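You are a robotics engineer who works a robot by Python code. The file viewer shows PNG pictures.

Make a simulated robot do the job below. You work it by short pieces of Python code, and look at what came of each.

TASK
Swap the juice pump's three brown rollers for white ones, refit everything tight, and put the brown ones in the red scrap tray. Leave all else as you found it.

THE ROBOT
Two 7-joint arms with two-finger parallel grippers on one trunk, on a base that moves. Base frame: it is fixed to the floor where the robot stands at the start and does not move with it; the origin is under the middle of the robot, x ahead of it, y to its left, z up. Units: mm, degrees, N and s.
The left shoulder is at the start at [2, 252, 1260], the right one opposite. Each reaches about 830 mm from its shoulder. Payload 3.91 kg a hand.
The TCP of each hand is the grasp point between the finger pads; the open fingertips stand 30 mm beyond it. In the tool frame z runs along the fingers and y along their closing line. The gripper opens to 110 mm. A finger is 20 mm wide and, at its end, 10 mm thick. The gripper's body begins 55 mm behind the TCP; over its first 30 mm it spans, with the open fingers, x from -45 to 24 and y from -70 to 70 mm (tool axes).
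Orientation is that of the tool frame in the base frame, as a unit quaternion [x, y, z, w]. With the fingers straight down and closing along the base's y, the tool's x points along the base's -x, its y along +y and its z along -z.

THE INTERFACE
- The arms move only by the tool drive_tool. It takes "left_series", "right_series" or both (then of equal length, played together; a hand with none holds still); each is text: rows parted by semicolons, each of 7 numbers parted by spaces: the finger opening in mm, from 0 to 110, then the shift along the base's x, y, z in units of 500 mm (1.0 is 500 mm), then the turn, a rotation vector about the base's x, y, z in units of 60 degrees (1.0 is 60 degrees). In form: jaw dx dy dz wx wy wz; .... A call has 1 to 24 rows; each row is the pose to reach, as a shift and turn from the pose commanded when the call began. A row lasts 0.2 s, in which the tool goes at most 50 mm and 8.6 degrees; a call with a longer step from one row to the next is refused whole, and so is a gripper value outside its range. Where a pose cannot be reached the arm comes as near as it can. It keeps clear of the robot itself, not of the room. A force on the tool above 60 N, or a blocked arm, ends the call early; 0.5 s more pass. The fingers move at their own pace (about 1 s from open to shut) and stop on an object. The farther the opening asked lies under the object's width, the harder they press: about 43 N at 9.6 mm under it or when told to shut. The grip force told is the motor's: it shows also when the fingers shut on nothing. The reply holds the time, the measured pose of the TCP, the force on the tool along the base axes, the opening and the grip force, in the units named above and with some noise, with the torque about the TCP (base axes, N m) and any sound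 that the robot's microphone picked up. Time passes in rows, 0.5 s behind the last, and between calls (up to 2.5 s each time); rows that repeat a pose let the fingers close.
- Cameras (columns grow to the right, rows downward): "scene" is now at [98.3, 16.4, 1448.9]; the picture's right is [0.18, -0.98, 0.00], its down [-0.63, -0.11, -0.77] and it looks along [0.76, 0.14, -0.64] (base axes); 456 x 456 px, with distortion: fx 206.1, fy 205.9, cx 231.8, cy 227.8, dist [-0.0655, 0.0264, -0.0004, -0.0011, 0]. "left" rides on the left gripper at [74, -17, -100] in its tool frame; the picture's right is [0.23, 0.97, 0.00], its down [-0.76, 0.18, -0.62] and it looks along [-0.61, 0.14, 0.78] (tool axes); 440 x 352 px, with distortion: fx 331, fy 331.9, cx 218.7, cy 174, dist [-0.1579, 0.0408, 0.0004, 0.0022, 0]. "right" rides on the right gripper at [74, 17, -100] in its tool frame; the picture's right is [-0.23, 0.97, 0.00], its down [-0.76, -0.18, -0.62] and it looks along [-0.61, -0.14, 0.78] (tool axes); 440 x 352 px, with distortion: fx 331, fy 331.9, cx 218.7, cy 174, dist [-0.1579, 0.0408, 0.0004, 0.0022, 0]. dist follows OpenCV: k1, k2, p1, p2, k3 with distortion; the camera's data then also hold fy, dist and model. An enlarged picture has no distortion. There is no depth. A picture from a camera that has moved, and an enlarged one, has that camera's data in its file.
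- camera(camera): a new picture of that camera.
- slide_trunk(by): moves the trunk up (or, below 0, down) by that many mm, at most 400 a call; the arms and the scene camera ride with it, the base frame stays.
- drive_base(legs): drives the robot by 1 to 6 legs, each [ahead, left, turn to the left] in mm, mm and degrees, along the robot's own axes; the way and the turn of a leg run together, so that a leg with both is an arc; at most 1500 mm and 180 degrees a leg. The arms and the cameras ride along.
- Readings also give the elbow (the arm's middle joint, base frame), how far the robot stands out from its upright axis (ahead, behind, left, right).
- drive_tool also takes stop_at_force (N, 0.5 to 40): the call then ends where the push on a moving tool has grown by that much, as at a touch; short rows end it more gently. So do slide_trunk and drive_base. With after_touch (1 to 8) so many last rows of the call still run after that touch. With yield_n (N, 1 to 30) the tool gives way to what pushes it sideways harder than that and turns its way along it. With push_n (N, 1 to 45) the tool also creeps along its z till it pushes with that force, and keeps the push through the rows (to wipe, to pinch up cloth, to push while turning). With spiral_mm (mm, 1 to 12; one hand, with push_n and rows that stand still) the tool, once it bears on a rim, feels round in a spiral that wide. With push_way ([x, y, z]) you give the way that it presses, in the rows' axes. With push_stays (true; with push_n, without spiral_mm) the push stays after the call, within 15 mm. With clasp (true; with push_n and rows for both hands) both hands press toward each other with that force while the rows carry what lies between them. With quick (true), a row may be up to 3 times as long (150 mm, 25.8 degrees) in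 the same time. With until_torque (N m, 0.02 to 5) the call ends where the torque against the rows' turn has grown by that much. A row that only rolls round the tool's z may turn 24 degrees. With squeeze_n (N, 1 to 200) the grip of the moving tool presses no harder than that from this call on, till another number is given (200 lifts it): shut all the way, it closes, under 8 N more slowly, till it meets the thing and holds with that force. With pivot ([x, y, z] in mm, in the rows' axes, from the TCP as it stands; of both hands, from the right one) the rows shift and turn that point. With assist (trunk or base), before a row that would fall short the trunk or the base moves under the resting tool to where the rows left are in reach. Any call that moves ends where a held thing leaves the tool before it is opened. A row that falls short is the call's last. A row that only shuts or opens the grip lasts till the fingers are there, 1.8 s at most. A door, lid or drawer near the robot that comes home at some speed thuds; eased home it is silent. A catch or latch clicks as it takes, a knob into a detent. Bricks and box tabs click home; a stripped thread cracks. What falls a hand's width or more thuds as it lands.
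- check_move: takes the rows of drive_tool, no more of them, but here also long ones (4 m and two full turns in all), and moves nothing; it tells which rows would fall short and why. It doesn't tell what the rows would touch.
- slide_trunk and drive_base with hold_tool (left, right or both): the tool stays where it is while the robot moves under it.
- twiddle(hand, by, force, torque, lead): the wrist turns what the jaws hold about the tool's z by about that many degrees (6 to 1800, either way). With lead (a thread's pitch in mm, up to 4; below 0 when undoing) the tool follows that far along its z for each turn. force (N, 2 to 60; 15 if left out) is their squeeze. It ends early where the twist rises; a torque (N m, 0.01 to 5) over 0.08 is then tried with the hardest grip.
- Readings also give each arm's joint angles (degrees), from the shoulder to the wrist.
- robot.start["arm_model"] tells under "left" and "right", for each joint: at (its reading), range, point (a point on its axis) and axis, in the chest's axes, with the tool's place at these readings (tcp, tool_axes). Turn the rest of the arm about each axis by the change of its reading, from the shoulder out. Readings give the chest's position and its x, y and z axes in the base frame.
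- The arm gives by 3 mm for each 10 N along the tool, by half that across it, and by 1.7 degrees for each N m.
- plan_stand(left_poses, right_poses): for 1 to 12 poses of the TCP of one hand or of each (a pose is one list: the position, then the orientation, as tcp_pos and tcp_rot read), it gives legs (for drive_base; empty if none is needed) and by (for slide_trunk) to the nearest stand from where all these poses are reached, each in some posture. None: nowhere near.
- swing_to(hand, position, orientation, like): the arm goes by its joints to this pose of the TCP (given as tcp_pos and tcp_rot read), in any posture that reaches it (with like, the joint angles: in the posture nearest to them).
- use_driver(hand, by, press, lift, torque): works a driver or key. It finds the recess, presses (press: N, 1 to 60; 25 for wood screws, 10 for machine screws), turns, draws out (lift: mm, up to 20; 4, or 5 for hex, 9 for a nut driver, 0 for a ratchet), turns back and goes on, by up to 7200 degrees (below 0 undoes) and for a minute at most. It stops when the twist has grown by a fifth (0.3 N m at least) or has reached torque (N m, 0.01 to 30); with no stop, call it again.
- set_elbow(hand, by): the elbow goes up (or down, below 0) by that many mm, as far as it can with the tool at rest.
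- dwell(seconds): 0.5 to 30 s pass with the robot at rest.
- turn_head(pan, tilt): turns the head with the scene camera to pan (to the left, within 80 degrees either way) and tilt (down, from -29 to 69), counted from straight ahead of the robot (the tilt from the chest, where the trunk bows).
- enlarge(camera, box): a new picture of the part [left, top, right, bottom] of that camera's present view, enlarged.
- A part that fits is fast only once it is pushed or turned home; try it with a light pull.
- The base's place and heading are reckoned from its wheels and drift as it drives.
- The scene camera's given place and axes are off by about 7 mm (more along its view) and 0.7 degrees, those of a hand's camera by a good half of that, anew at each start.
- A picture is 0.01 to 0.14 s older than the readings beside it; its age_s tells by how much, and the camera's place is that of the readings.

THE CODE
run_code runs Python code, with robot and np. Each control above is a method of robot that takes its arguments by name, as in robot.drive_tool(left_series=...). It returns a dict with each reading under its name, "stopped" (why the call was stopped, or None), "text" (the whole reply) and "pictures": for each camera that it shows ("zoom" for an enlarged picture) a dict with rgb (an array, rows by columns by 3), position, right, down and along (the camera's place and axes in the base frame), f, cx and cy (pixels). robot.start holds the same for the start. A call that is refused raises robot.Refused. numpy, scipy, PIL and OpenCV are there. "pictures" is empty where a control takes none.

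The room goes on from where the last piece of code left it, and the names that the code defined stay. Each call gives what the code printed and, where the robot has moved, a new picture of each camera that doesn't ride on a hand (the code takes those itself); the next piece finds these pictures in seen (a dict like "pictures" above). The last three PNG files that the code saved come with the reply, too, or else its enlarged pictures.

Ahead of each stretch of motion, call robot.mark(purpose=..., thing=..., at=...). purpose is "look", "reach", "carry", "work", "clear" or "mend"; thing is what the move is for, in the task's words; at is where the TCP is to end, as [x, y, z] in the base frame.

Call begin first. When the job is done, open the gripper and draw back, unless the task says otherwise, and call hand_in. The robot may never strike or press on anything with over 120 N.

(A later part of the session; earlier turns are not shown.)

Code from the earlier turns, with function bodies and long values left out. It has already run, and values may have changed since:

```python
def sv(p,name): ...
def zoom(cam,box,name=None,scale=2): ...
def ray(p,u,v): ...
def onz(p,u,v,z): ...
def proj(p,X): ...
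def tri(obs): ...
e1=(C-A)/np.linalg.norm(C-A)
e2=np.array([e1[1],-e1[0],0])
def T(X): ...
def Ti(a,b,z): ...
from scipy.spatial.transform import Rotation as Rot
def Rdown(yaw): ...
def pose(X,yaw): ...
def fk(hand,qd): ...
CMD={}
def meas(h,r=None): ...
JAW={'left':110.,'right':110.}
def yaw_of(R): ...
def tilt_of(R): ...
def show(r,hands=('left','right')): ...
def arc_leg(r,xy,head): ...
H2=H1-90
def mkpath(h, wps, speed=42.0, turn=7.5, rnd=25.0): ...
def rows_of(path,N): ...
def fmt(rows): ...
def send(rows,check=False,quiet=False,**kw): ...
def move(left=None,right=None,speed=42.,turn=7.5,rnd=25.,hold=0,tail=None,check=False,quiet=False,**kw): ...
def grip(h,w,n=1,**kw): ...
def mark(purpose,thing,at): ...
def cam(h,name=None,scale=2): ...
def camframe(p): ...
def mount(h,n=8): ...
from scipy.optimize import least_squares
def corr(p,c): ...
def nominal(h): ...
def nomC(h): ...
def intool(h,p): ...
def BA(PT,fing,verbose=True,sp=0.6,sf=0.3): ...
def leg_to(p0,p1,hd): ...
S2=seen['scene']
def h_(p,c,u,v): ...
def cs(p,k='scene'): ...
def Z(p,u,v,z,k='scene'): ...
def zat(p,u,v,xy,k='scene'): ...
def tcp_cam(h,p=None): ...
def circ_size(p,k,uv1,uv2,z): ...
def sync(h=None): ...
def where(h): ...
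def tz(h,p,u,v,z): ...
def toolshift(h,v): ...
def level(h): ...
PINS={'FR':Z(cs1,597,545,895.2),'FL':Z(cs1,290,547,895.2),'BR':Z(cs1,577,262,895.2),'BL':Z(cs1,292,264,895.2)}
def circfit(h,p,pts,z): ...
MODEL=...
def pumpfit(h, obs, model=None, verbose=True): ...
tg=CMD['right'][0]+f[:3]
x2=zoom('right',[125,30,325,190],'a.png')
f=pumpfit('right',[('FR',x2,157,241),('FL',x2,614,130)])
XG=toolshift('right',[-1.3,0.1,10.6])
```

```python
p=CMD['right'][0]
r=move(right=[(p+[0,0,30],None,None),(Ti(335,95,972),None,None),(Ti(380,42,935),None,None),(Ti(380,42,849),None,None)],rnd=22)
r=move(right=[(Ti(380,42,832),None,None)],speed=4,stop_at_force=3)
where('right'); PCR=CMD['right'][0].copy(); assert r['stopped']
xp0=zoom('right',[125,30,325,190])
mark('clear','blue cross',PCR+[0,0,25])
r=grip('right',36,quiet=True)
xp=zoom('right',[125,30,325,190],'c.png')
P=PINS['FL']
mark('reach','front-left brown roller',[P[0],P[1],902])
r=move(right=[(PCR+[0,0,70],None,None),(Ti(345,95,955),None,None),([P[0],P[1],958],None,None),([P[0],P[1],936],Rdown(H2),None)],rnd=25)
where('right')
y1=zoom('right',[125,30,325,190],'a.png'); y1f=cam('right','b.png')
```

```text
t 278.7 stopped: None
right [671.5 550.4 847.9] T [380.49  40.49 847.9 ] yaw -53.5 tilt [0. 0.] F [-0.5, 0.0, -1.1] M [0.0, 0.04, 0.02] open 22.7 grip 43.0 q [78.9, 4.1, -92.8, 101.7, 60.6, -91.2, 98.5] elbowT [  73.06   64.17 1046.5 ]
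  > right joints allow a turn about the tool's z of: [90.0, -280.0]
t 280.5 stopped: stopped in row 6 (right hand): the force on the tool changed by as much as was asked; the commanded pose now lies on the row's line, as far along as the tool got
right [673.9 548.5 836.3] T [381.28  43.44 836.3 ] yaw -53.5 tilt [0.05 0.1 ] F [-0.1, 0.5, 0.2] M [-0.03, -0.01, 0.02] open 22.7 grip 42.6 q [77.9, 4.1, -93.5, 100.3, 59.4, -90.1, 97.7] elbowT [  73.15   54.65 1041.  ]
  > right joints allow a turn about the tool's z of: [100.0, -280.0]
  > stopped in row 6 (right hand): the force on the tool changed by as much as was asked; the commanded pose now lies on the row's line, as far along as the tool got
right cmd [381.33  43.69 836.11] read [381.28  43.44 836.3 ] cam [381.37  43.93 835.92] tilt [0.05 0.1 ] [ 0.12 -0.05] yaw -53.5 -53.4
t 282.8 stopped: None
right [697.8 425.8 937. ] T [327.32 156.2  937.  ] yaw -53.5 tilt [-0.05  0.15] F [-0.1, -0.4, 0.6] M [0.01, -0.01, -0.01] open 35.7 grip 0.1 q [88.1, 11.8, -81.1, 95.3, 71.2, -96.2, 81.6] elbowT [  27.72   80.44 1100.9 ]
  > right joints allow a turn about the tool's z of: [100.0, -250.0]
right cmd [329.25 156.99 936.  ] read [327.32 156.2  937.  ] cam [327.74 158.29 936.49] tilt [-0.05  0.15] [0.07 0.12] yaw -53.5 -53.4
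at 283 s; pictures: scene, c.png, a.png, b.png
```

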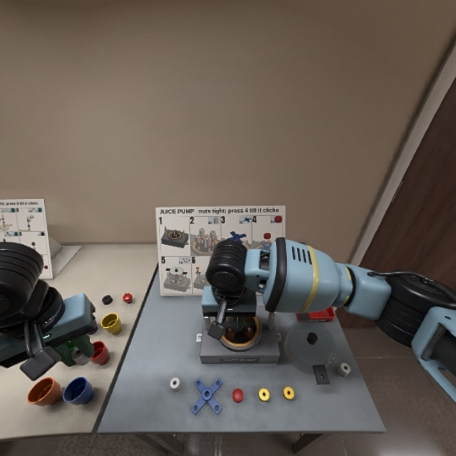

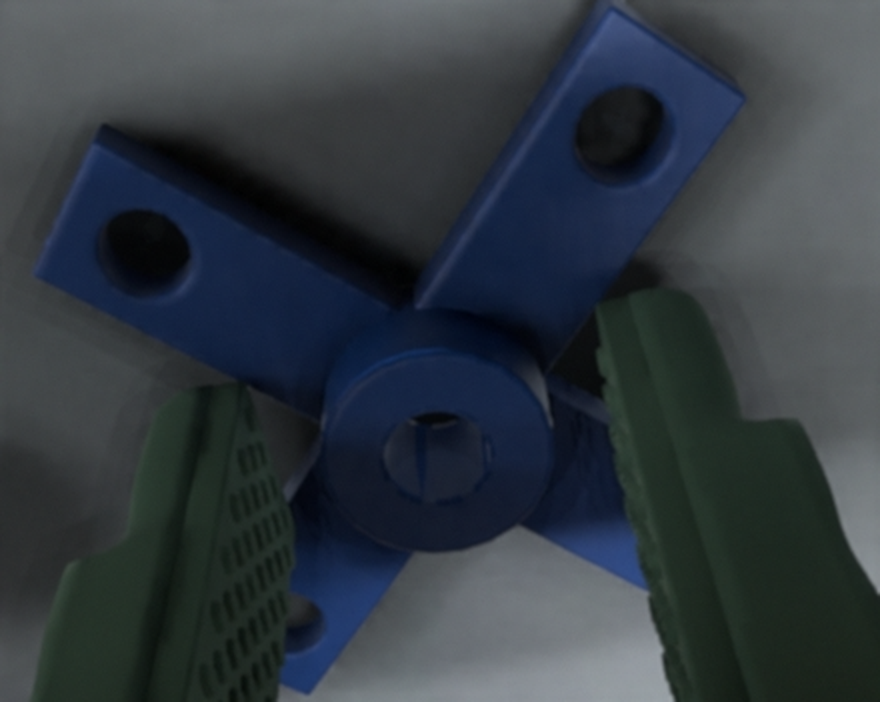

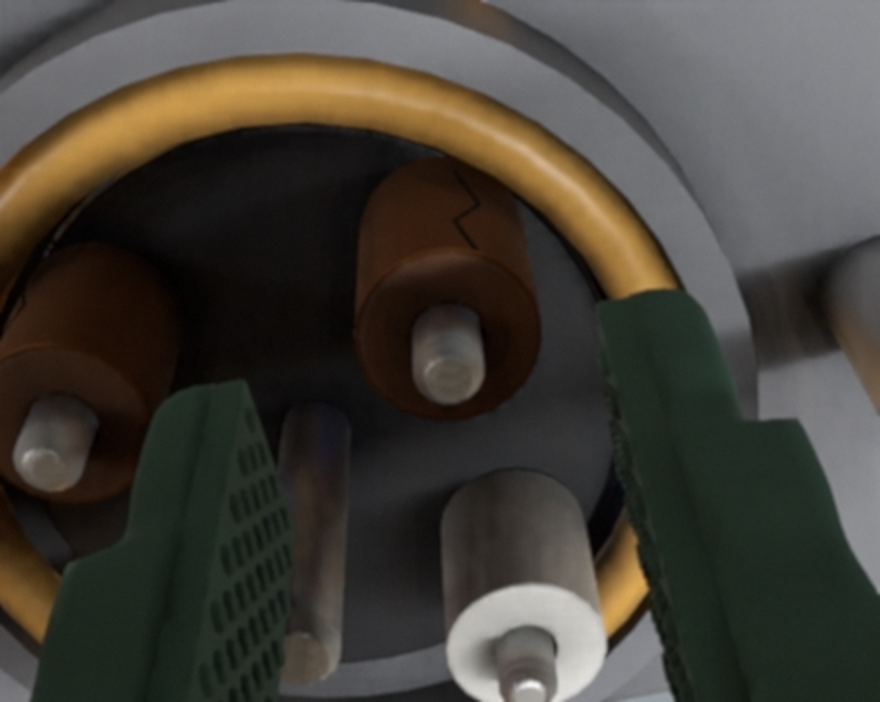

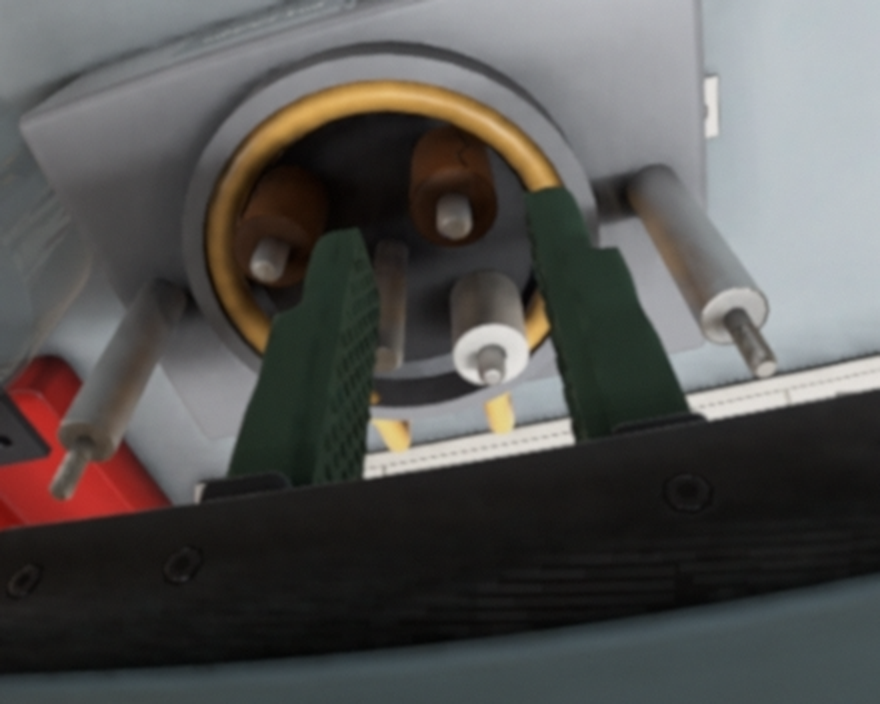

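```python
f=pumpfit('right',[('FL',y1,449,378),('FR',y1,43,467),('BL',y1,529,692)])
def pin_at(h,f,k):
    a,b,c_=MODEL[k]; return CMD[h][0]+f[:3]+Rot.from_euler('z',f[3],degrees=True).apply(a*e1+b*e2)+[0,0,c_]
g=pin_at('right',f,'FL')+[0,0,6]; print(T(g))
r=move(right=[(g+[0,0,20],None,None),(g,None,32)],speed=20,rnd=8,quiet=True)
r=grip('right',15); where('right')
yg=zoom('right',[125,30,325,190],'a.png')
mark('carry','front-left brown roller',Ti(70,335,846))
r=move(right=[(g+[0,0,44],None,None)],speed=8,stop_at_force=10)
zoom('right',[125,30,325,190],'b.png');
```

```text
rel [ -3.7  -32.74 -39.  ] inT -22.49 24.08 yaw 0.69 res [0.26 0.19 0.23] abs [306.76 181.07 897.  ]
[330.77 156.48 903.  ]
t 284.5 stopped: None
right [698.5 427.7 904. ] T [329.01 155.09 904.  ] yaw -53.5 tilt [0. 0.] F [-0.2, -0.6, 0.2] M [0.0, -0.01, -0.02] open 21.0 grip 25.5 q [85.3, 11.3, -83.0, 93.4, 68.0, -93.4, 80.7] elbowT [  32.63   78.86 1089.  ]
  > right joints allow a turn about the tool's z of: [100.0, -250.0]
right cmd [330.77 156.48 903.  ] read [329.01 155.09 904.  ] cam [328.82 155.95 903.21] tilt [0. 0.] [-0.09  0.04] yaw -53.5 -53.5
t 286.8 stopped: None
right [698.5 427.2 947. ] T [328.72 155.5  947.  ] yaw -53.4 tilt [-0.1   0.05] F [0.3, 0.6, -0.7] M [-0.02, -0.01, 0.03] open 21.0 grip 25.4 q [89.5, 11.4, -80.7, 95.7, 72.4, -97.0, 82.3] elbowT [  29.9    86.05 1109.5 ]
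  > right joints allow a turn about the tool's z of: [100.0, -250.0]
at 287 s; pictures: scene, a.png, b.png
```

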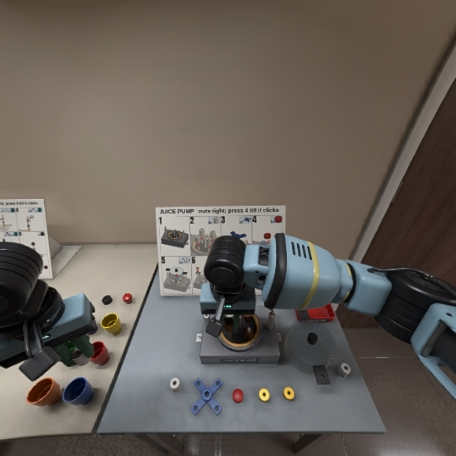

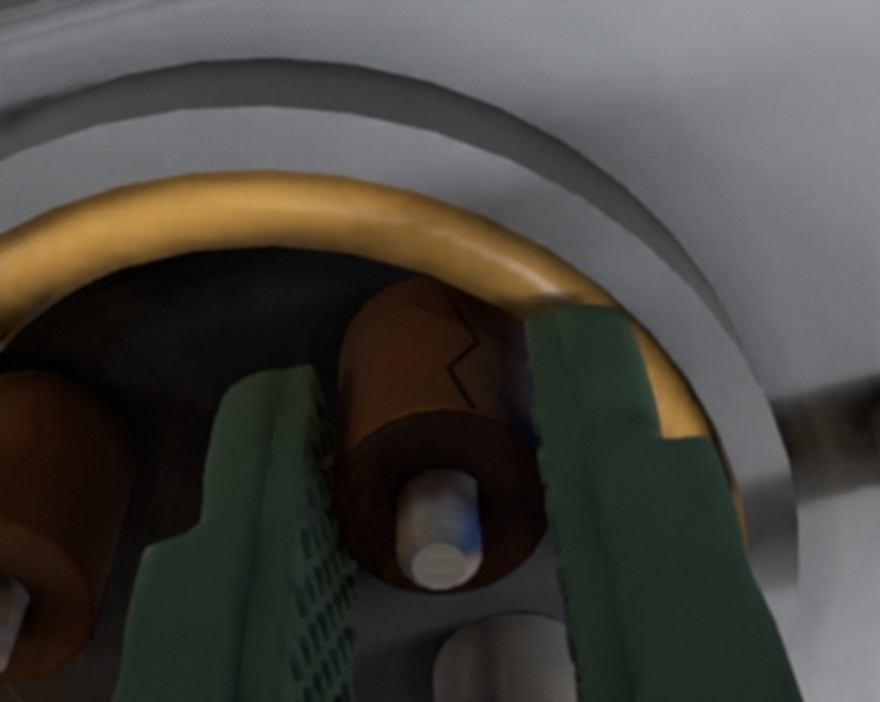

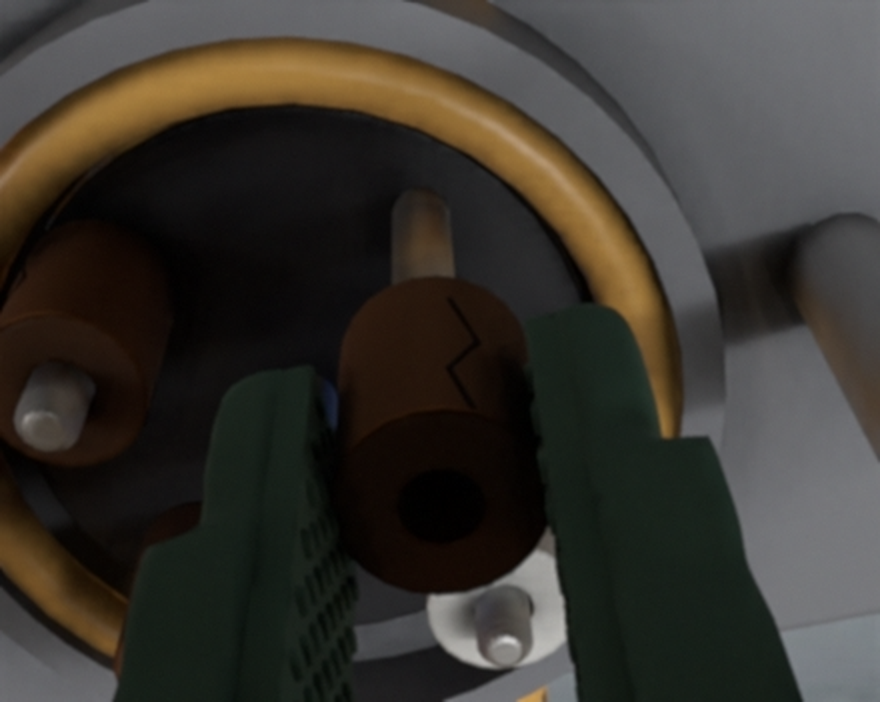

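```python
def to_tray(e2t,name):
    p=CMD['right'][0]
    w=[(p+[0,0,30],None,None),(Ti(265,245,980),None,None),(Ti(130,e2t-15,965),None,None),(Ti(70,e2t,915),None,None),(Ti(70,e2t,856),None,None)]
    r=move(right=w,rnd=25,quiet=True)
    r=move(right=[(Ti(70,e2t,838),None,None)],speed=4,stop_at_force=3)
    where('right'); assert r['stopped']
    mark('clear',name,CMD['right'][0]+[0,0,40])
    r=grip('right',36,quiet=True)
    return cam('right')
def tray_to_pin(k,name):
    P=PINS[k]; p=CMD['right'][0]
    mark('reach',name,[P[0],P[1],903])
    w=[(p+[0,0,60],None,None),(Ti(140,T(p)[1]-20,960),None,None),(Ti(262,240,975),None,None),([P[0],P[1],962],None,None),([P[0],P[1],937],Rdown(H2),None)]
    r=move(right=w,rnd=22)
    where('right')
t1=to_tray(335,'front-left brown roller'); sv(t1,'c.png')
tray_to_pin('FR','front-right brown roller')
y2=zoom('right',[125,30,325,190],'a.png'); y2f=cam('right','b.png')
```

```text
t 291.2 stopped: stopped in row 5 (right hand): the force on the tool changed by as much as was asked; the commanded pose now lies on the row's line, as far along as the tool got
right [596.4 129.1 847.9] T [ 69.02 333.95 847.9 ] yaw -53.4 tilt [0. 0.] F [0.1, 1.1, -0.2] M [-0.01, 0.02, 0.0] open 21.0 grip 25.1 q [84.9, 27.0, -76.9, 57.4, 71.5, -80.9, 30.2] elbowT [ -60.32   59.78 1094.5 ]
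  > right joints allow a turn about the tool's z of: [190.0, -200.0]
  > stopped in row 5 (right hand): the force on the tool changed by as much as was asked; the commanded pose now lies on the row's line, as far along as the tool got
right cmd [ 69.3  334.5  847.45] read [ 69.02 333.95 847.9 ] cam [ 69.59 335.05 847.01] tilt [0. 0.] [ 0.01 -0.  ] yaw -53.4 -53.4
t 294.4 stopped: None
right [659.  397.4 935.7] T [279.24 155.87 935.7 ] yaw -53.5 tilt [0. 0.] F [0.1, 0.1, 0.7] M [-0.01, -0.02, 0.02] open 35.8 grip 0.1 q [86.0, 19.4, -78.7, 101.6, 70.4, -97.5, 79.5] elbowT [ -19.2    74.01 1095.4 ]
  > right joints allow a turn about the tool's z of: [100.0, -250.0]
right cmd [280.71 157.65 937.  ] read [279.24 155.87 935.7 ] cam [279.45 156.78 935.19] tilt [0. 0.] [ 0.07 -0.04] yaw -53.5 -53.4
at 294 s; pictures: scene, c.png, a.png, b.png
```

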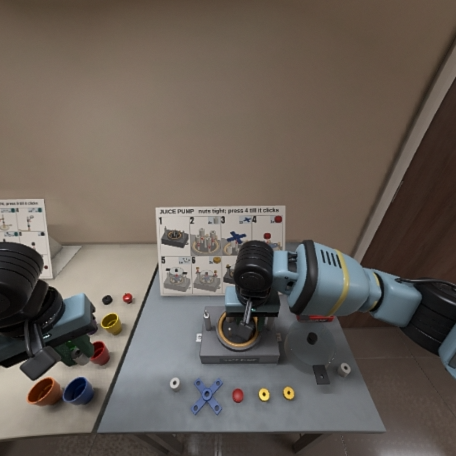

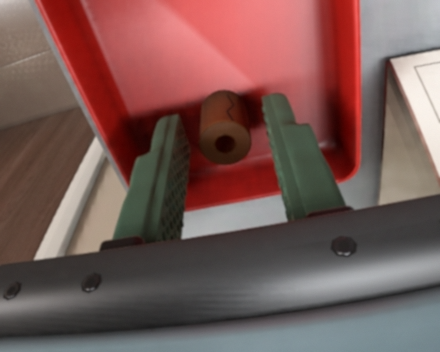

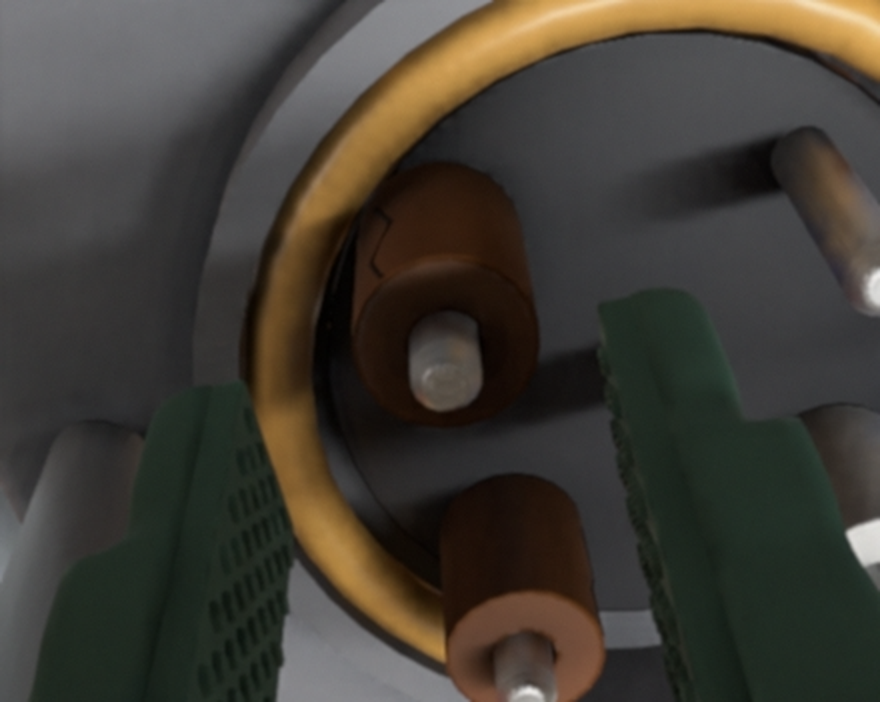

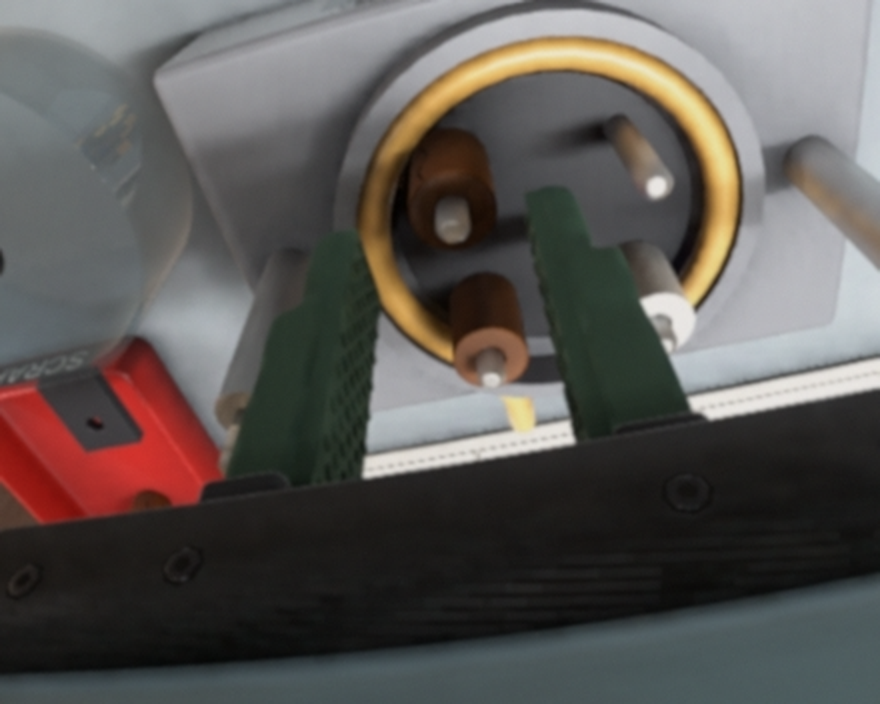

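```python
def pull_roller(f,k,name,e2t):
    g=pin_at('right',f,k)+[0,0,6]; print(T(g))
    r=move(right=[(g+[0,0,20],None,None),(g,None,32)],speed=20,rnd=8,quiet=True)
    r=grip('right',15); where('right')
    assert 19<r['right_opening']<23
    mark('carry',name,Ti(70,e2t,847))
    r=move(right=[(g+[0,0,44],None,None)],speed=8,stop_at_force=10)
    assert not r['stopped']
f=pumpfit('right',[('FR',y2,444,387),('FL',y2f,657,187),('BR',y2f,491,380)])
pull_roller(f,'FR','front-right brown roller',300)
t2=to_tray(300,'front-right brown roller'); sv(t2,'c.png')
tray_to_pin('BR','back-right brown roller')
y3=zoom('right',[125,30,325,190],'a.png'); y3f=cam('right','b.png')
```

```text
rel [ 34.91  -4.12 -38.46] inT 25.57 24.12 yaw 0.71 res [0.22 0.14 0.16] abs [306.29 181.77 898.54]
[281.69 157.77 904.54]
t 295.9 stopped: None
right [661.1 397.6 903.4] T [281.04 156.96 903.4 ] yaw -53.5 tilt [-0.1   0.05] F [0.1, -0.6, 0.3] M [-0.05, -0.01, -0.02] open 20.7 grip 25.6 q [83.2, 19.0, -80.4, 99.5, 67.3, -94.7, 78.2] elbowT [ -10.85   67.13 1083.8 ]
  > right joints allow a turn about the tool's z of: [100.0, -250.0]
right cmd [281.69 157.77 904.54] read [281.04 156.96 903.4 ] cam [281.76 156.91 903.81] tilt [-0.1   0.05] [0.   0.16] yaw -53.5 -53.3
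t 298.1 stopped: None
right [660.9 398.5 947.1] T [281.42 156.12 947.1 ] yaw -53.5 tilt [-0.1   0.05] F [-0.3, -0.3, 0.6] M [0.01, 0.03, 0.01] open 20.7 grip 25.4 q [86.4, 19.0, -77.2, 101.8, 71.2, -99.2, 79.6] elbowT [ -15.61   76.05 1100.  ]
  > right joints allow a turn about the tool's z of: [100.0, -250.0]
t 302.1 stopped: stopped in row 5 (right hand): the force on the tool changed by as much as was asked; the commanded pose now lies on the row's line, as far along as the tool got
right [575.8 157.9 847. ] T [ 69.65 298.55 847.  ] yaw -53.5 tilt [-0.1   0.05] F [0.3, 0.6, 0.2] M [-0.03, 0.01, 0.01] open 20.7 grip 25.5 q [82.3, 32.9, -76.2, 70.5, 70.1, -82.3, 37.0] elbowT [ -92.16   40.25 1088.8 ]
  > right joints allow a turn about the tool's z of: [140.0, -210.0]
  > stopped in row 5 (right hand): the force on the tool changed by as much as was asked; the commanded pose now lies on the row's line, as far along as the tool got
right cmd [ 69.29 299.57 847.1 ] read [ 69.65 298.55 847.  ] cam [ 68.93 300.59 847.21] tilt [-0.1   0.05] [-0.06 -0.03] yaw -53.5 -53.3
t 305.2 stopped: None
right [690.9 358.9 937.7] T [281.89 205.8  937.7 ] yaw -53.5 tilt [0. 0.] F [-0.4, -0.1, 0.7] M [0.01, -0.02, 0.02] open 35.9 grip 0.1 q [87.6, 16.4, -76.9, 90.4, 70.3, -96.9, 71.2] elbowT [   1.94   78.25 1103.8 ]
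  > right joints allow a turn about the tool's z of: [110.0, -240.0]
right cmd [281.3  206.13 937.  ] read [281.89 205.8  937.7 ] cam [281.9  206.82 937.33] tilt [0. 0.] [-0.05  0.03] yaw -53.5 -53.5
at 305 s; pictures: scene, c.png, a.png, b.png
```

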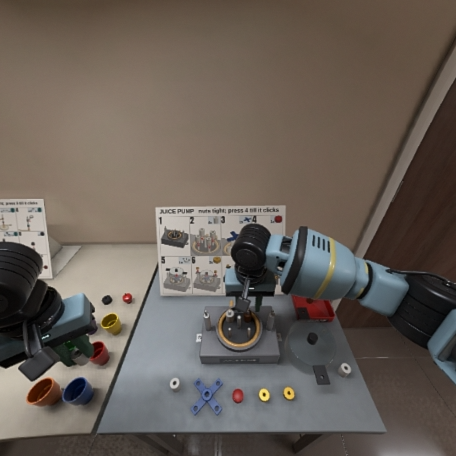

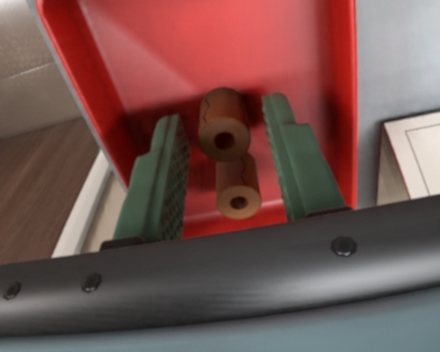

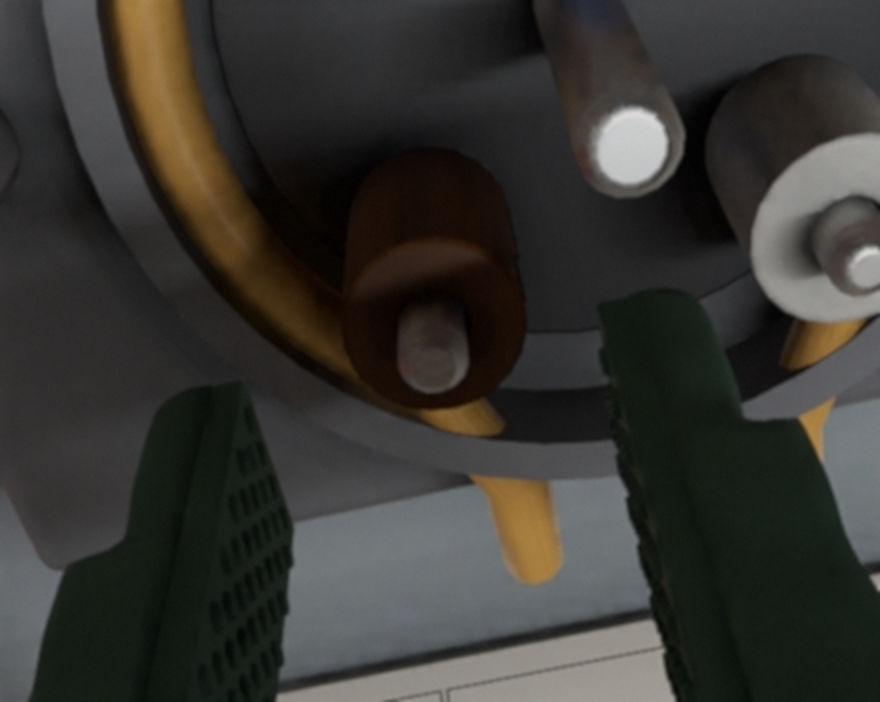

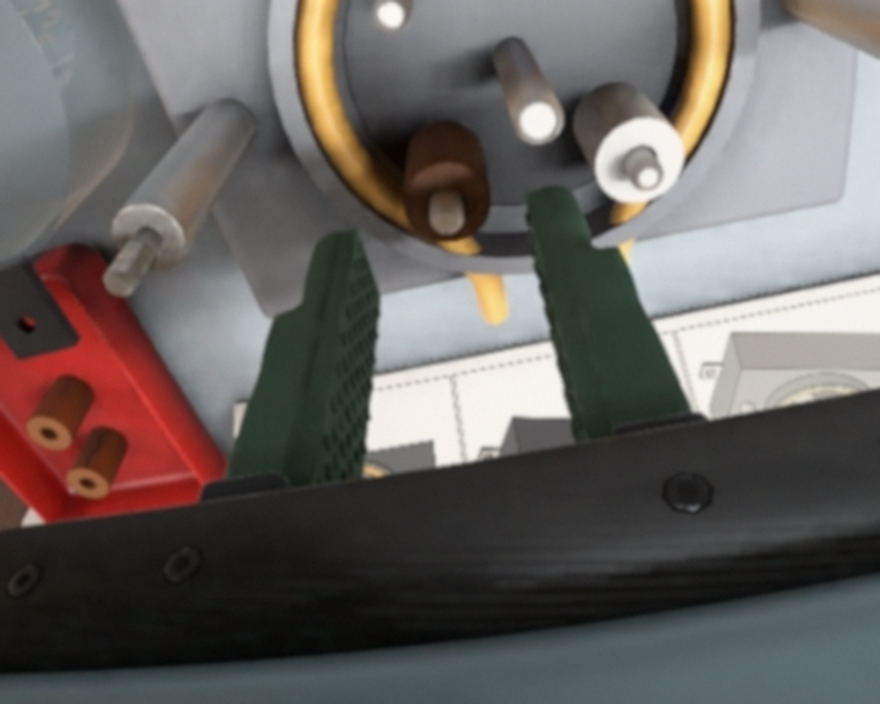

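```python
f=pumpfit('right',[('BR',y3,434,366),('BL',y3,865,267),('FR',y3f,391,15)])
pull_roller(f,'BR','back-right brown roller',265)
t3=to_tray(265,'back-right brown roller'); sv(t3,'c.png')
ps=zoom('scene',[212,295,268,351],'a.png')
wz=zoom('scene',[150,360,200,410],'b.png')
```

```text
rel [  4.03  34.74 -41.95] inT 23.95 -25.49 yaw 0.69 res [0.27 0.19 0.18] abs [305.25 180.64 895.05]
[281.24 205.23 901.05]
t 307.0 stopped: None
right [690.6 359.8 900.7] T [282.19 204.9  900.7 ] yaw -53.5 tilt [-0.1   0.05] F [0.2, -0.6, 0.4] M [-0.03, 0.0, -0.02] open 20.8 grip 25.2 q [84.5, 16.0, -78.6, 88.3, 67.3, -93.6, 69.9] elbowT [   1.32   73.05 1084.3 ]
  > right joints allow a turn about the tool's z of: [120.0, -240.0]
right cmd [281.24 205.23 901.05] read [282.19 204.9  900.7 ] cam [282.7  206.09 901.36] tilt [-0.1   0.05] [-0.11  0.07] yaw -53.5 -53.4
t 309.2 stopped: None
right [689.4 360.  946. ] T [281.34 204.02 946.  ] yaw -53.5 tilt [-0.1   0.05] F [0.0, 0.6, 0.1] M [0.0, 0.01, 0.0] open 20.8 grip 25.6 q [88.3, 16.5, -76.7, 90.9, 71.2, -97.4, 71.6] elbowT [  -1.21   80.14 1103.6 ]
  > right joints allow a turn about the tool's z of: [110.0, -240.0]
t 313.2 stopped: stopped in row 6 (right hand): the force on the tool changed by as much as was asked; the commanded pose now lies on the row's line, as far along as the tool got
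right [555.6 185.3 845.5] T [ 69.77 264.51 845.5 ] yaw -53.5 tilt [-0.1   0.05] F [0.2, 0.8, -0.8] M [-0.01, -0.03, -0.02] open 20.8 grip 25.6 q [79.3, 37.6, -75.2, 81.1, 68.4, -83.4, 42.5] elbowT [-112.8    23.43 1084.3 ]
  > right joints allow a turn about the tool's z of: [190.0, -210.0]
  > stopped in row 6 (right hand): the force on the tool changed by as much as was asked; the commanded pose now lies on the row's line, as far along as the tool got
right cmd [ 69.87 265.36 845.21] read [ 69.77 264.51 845.5 ] cam [ 69.97 266.22 844.91] tilt [-0.1   0.05] [-0.09  0.11] yaw -53.5 -53.4
at 314 s; pictures: scene, c.png, a.png, b.png
```

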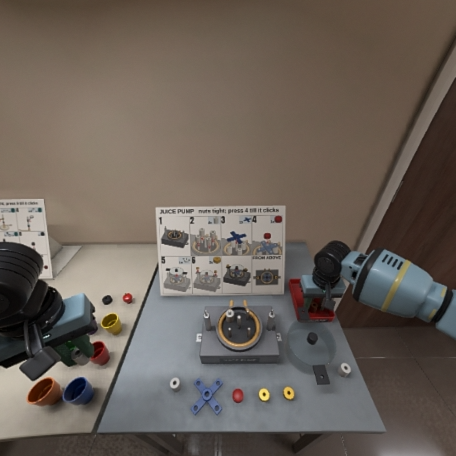

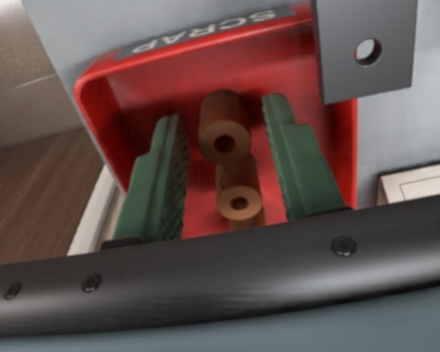

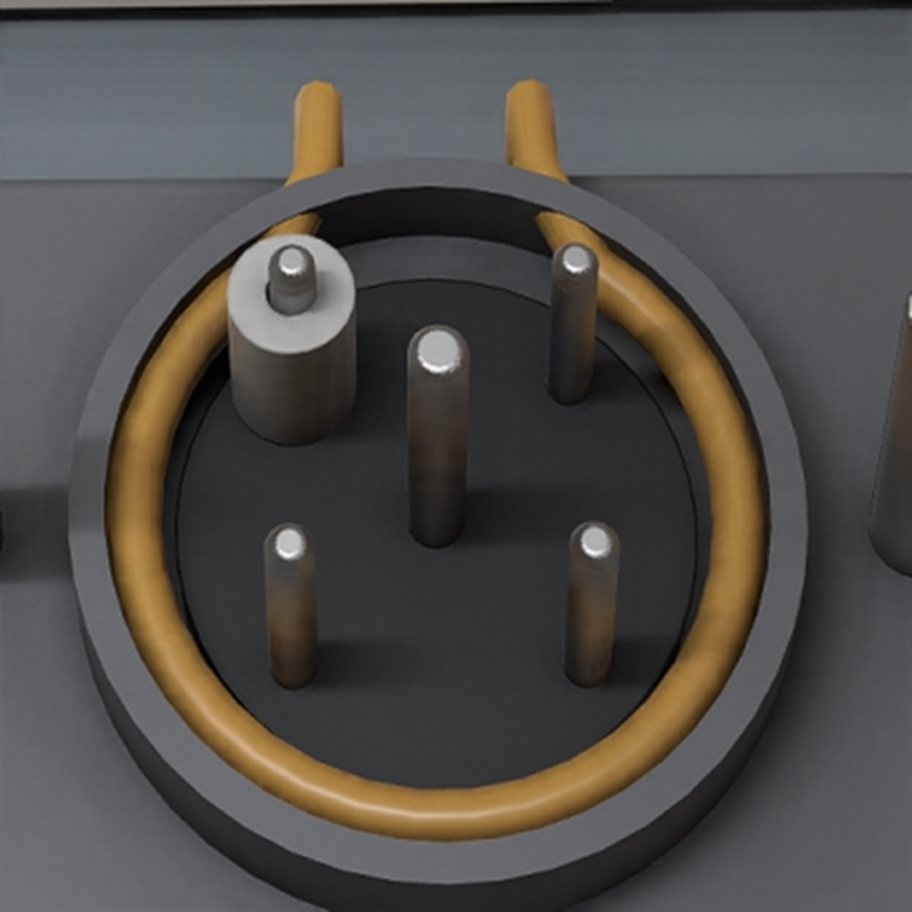

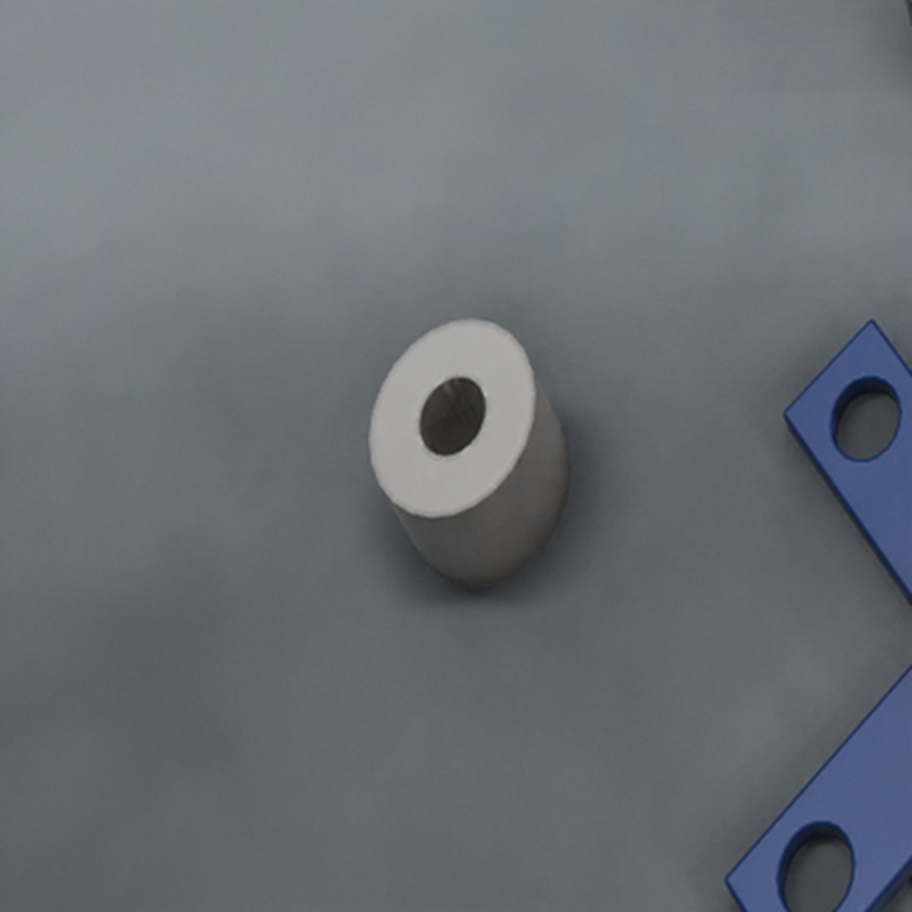

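```python
wn=zoom('scene',[322,345,368,391],'c.png')
WL=Z(wz,453,416,828); WN=onz(cs(S2),346,368,828); print(T(WL),T(WN))
sync('left'); JAW['left']=14.
P=PINS['FL']; p=CMD['right'][0]
mark('carry','white roller to the front-left pin',[P[0],P[1],900])
wl=[(Ti(400,125,1012),Rdown(H2+8),None),([P[0],P[1],995],Rdown(H2),None),([P[0],P[1],952],None,None)]
wr=[(p+[0,0,75],None,None),(Ti(50,170,925),Rdown(H2+20),40),([WN[0],WN[1],915],Rdown(H2+35),42),([WN[0],WN[1],872],None,None)]
r=move(left=wl,right=wr,check=True)
assert 'every row' in r['text']
r=move(left=wl,right=wr,rnd=22)
where('left');where('right')
u1=zoom('left',[125,10,325,170],'a.png'); u1f=cam('left','b.png')
```

```text
[457.71  58.4  828.  ] [ 41.36  90.94 828.  ]
every row is in reach
t 316.2 stopped: None
left [699.4 426.1 951.1] T [328.78 156.92 951.1 ] yaw -53.2 tilt [-0.1   0.05] F [-0.5, -0.4, 0.3] M [0.04, 0.03, 0.01] open 19.4 grip 22.8 q [92.4, 15.2, -83.8, 98.4, 75.7, -94.0, 81.4] elbowT [ 624.62   79.41 1127.5 ]
right [429.3 309.2 872. ] T [ 42.24  89.73 872.  ] yaw -18.4 tilt [-0.02 -0.11] F [0.5, 0.2, -0.8] M [-0.02, 0.02, 0.04] open 42.1 grip 0.0 q [72.8, 61.8, -78.1, 124.0, 65.6, -83.2, 27.5] elbowT [-211.31  -75.88 1109.2 ]
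  > left joints allow a turn about the tool's z of: [250.0, -100.0]
  > right joints allow a turn about the tool's z of: [150.0, -200.0]
left cmd [329.25 156.99 952.  ] read [328.78 156.92 951.1 ] cam [328.58 156.62 951.29] tilt [-0.1   0.05] [-0.12 -0.  ] yaw -53.2 -53.4
right cmd [ 41.36  90.94 872.  ] read [ 42.24  89.73 872.  ] cam [ 43.42  90.9  872.55] tilt [-0.02 -0.11] [-0.05 -0.15] yaw -18.4 -18.3
at 316 s; pictures: scene, c.png, a.png, b.png
```

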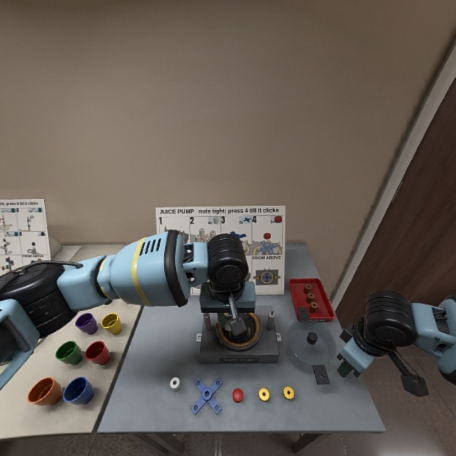

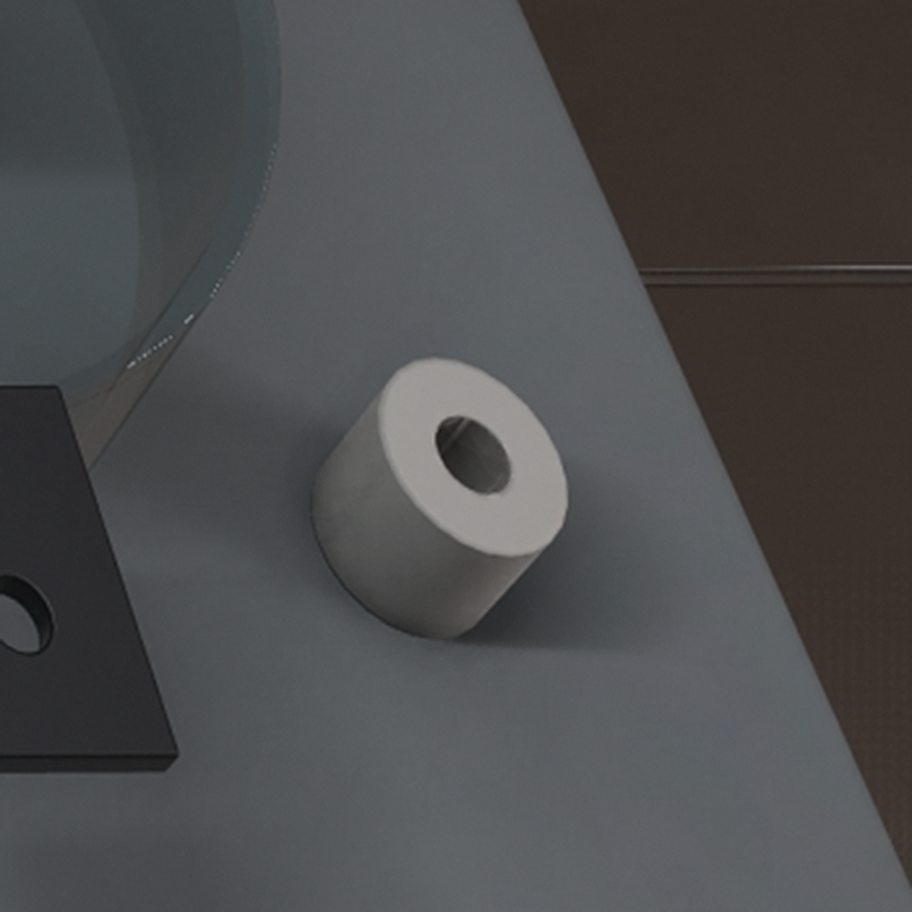

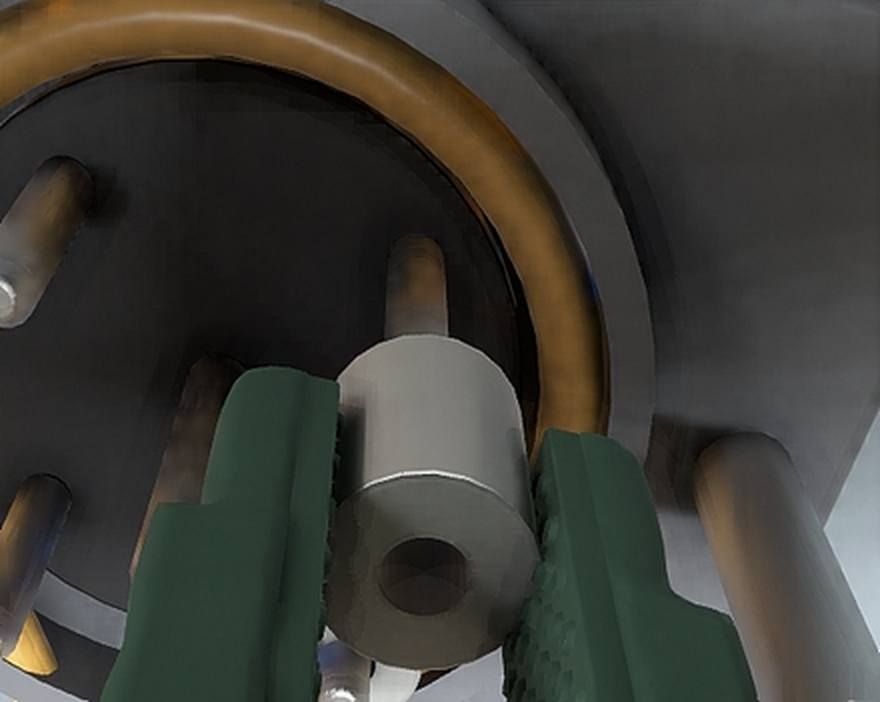

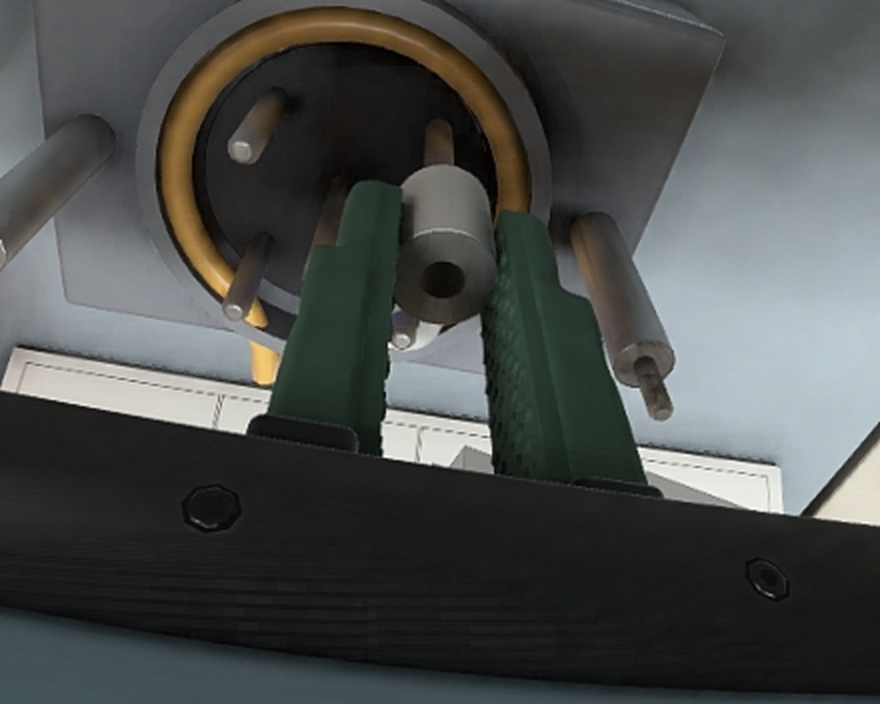

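```python
u2=zoom('left',[85,55,245,183],'a.png')
u3=zoom('left',[165,70,295,174],'b.png')
w1=zoom('right',[155,55,305,175],'c.png')
```

```text
at 316 s; pictures: a.png, b.png, c.png
```

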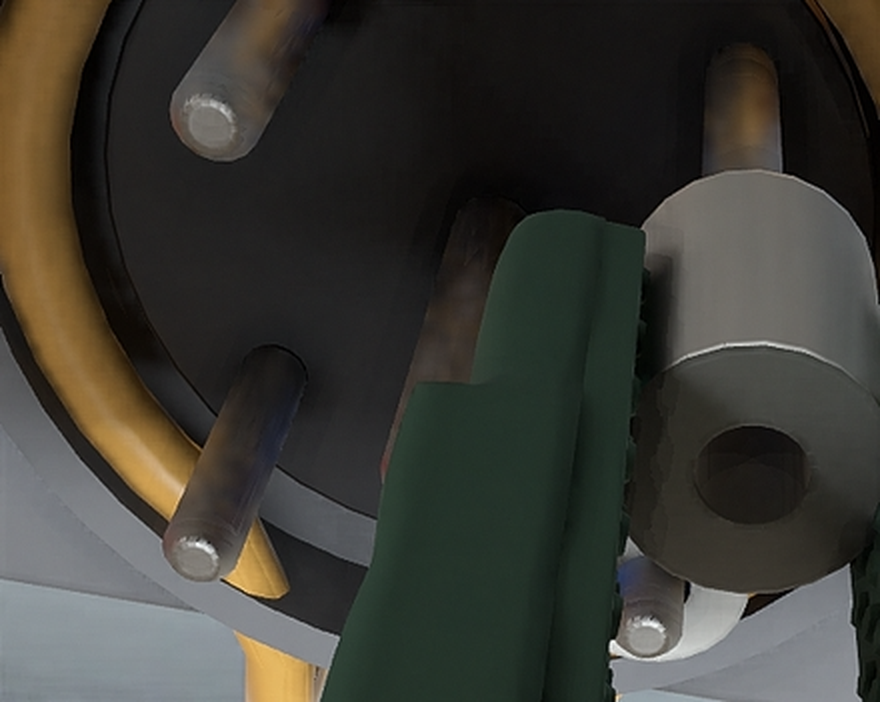

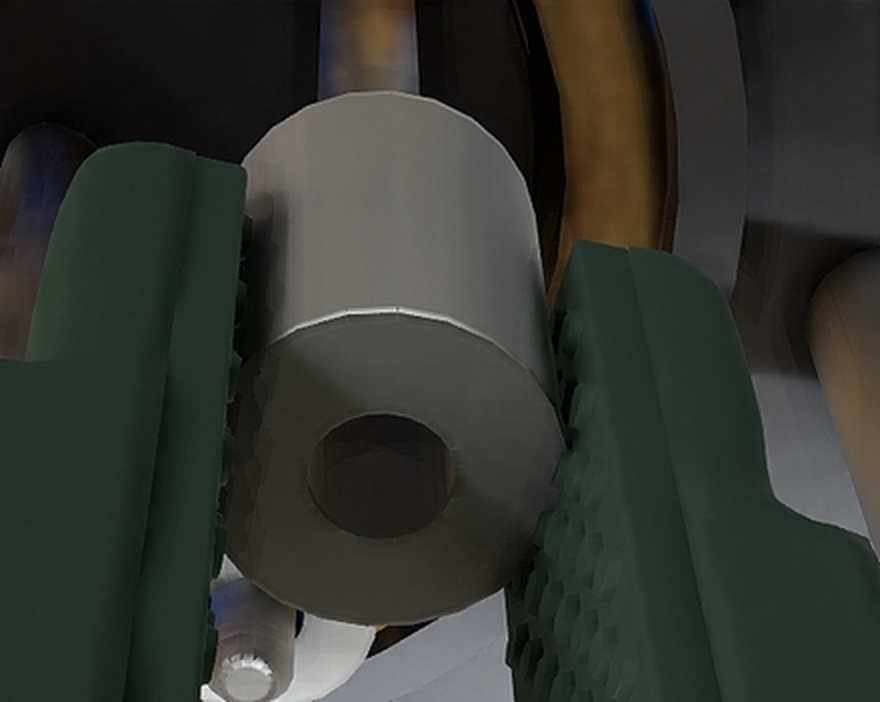

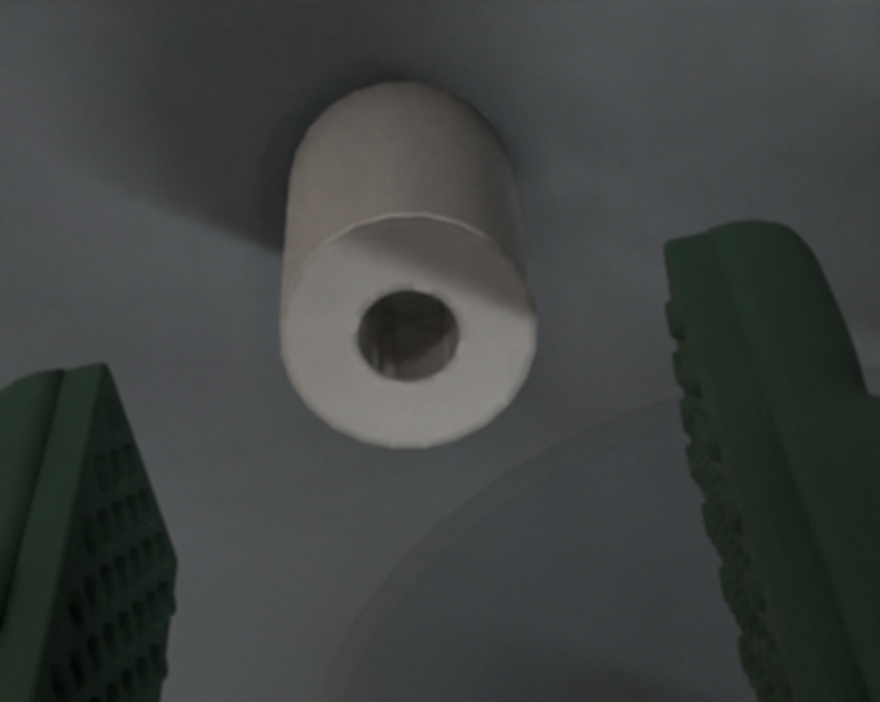

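```python
f=pumpfit('left',[('FR',u2,211,127),('BR',u2,197,562),('BL',u2,647,639)])
pin=pin_at('left',f,'FL'); pt=CMD['left'][1].inv().apply(pin-CMD['left'][0]); print('pin in tool',pt)
for z in (11,13,15): print('top',circfit('left',u3,[(397,310),(290,333),(490,340),(560,430),(375,625),(270,598),(480,602)],z),tz('left',u3,384,476,z))
def fixcirc(h,p,pts,z,dia):
    P=np.array([tz(h,p,u,v,z) for u,v in pts])[:,:2]
    s=least_squares(lambda c:np.linalg.norm(P-c,axis=1)-dia/2,[0,0]);return s.x,s.fun
for z in (41,43,45): print('bottom',z,fixcirc('left',u3,[(385,91),(310,105),(255,150),(460,112),(520,170)],z,22))
print('pin foot',[ (z,fixcirc('left',u2,[(742,43),(712,58),(770,56)],z,8)[0]) for z in (93,95,97)])
for z in (42,44,46): print('right roller',circfit('right',w1,[(280,335),(537,328),(411,213),(411,448),(318,415),(503,412),(320,245),(500,245)],z),tz('right',w1,409,335,z))
```

```text
rel [ -5.06 -34.2  -53.97] inT -24.45 24.45 yaw 0.64 res [0.03 0.04 0.03] abs [304.8  181.44 898.03]
pin in tool [ 0.12 -0.42 53.97]
top (array([ 1.51, -0.39, 11.  ]), np.float64(21.51813296723279), np.float64(0.07950556760369994)) [ 1.63 -0.18 11.  ]
top (array([ 0.27, -0.07, 13.  ]), np.float64(21.92020710009388), np.float64(0.08099115802181941)) [ 0.39  0.13 13.  ]
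top (array([-0.98,  0.24, 15.  ]), np.float64(22.322281232954953), np.float64(0.08247674843993505)) [-0.86  0.45 15.  ]
bottom 41 (array([ 1.15, -0.11]), array([ 0.07,  0.1 , -0.16, -0.03, -0.08]))
bottom 43 (array([0.37, 0.11]), array([ 0.04,  0.1 , -0.11, -0.05, -0.03]))
bottom 45 (array([-0.41,  0.33]), array([ 0.  ,  0.09, -0.06, -0.06,  0.02]))
pin foot [(93, array([ 0.54, -0.54])), (95, array([-0.12, -0.37])), (97, array([-0.79, -0.21]))]
right roller (array([ 0.46,  0.63, 42.  ]), np.float64(21.936370230492216), np.float64(0.08062861715130235)) [ 0.51  0.64 42.  ]
right roller (array([-0.57,  0.43, 44.  ]), np.float64(22.242686192569224), np.float64(0.08175450225326517)) [-0.52  0.44 44.  ]
right roller (array([-1.6 ,  0.23, 46.  ]), np.float64(22.54900215464623), np.float64(0.08288038735522704)) [-1.55  0.24 46.  ]
at 316 s; pictures: none, as the robot has not moved
```

```python
tg=toolshift('left',[-0.2,-0.5,0])
mark('carry','white roller to the front-left pin',tg+[0,0,-50])
r=move(left=[(tg+[0,0,-6],None,None),(tg+[0,0,-55],None,None)],speed=4.5,rnd=0,stop_at_force=5)
where('left')
zoom('left',[125,40,325,200],'a.png'); zoom('scene',[212,295,268,351],'b.png');
```

```text
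t 319.5 stopped: stopped in row 14 (left hand): the force on the tool changed by as much as was asked; the commanded pose now lies on the row's line, as far along as the tool got
left [699.  427.  902.3] T [329.   155.95 902.3 ] yaw -53.2 tilt [-0.1   0.05] F [-1.7, 1.4, 0.2] M [0.03, 0.03, -0.04] open 19.4 grip 23.3 q [88.8, 14.8, -87.4, 95.6, 71.7, -89.3, 80.1] elbowT [ 629.64   75.67 1104.4 ]
  > left joints allow a turn about the tool's z of: [250.0, -110.0]
  > stopped in row 14 (left hand): the force on the tool changed by as much as was asked; the commanded pose now lies on the row's line, as far along as the tool got
left cmd [328.24 156.22 901.74] read [329.   155.95 902.3 ] cam [327.48 156.48 901.18] tilt [-0.1   0.05] [-0.09  0.03] yaw -53.2 -53.3
at 320 s; pictures: scene, a.png, b.png
```

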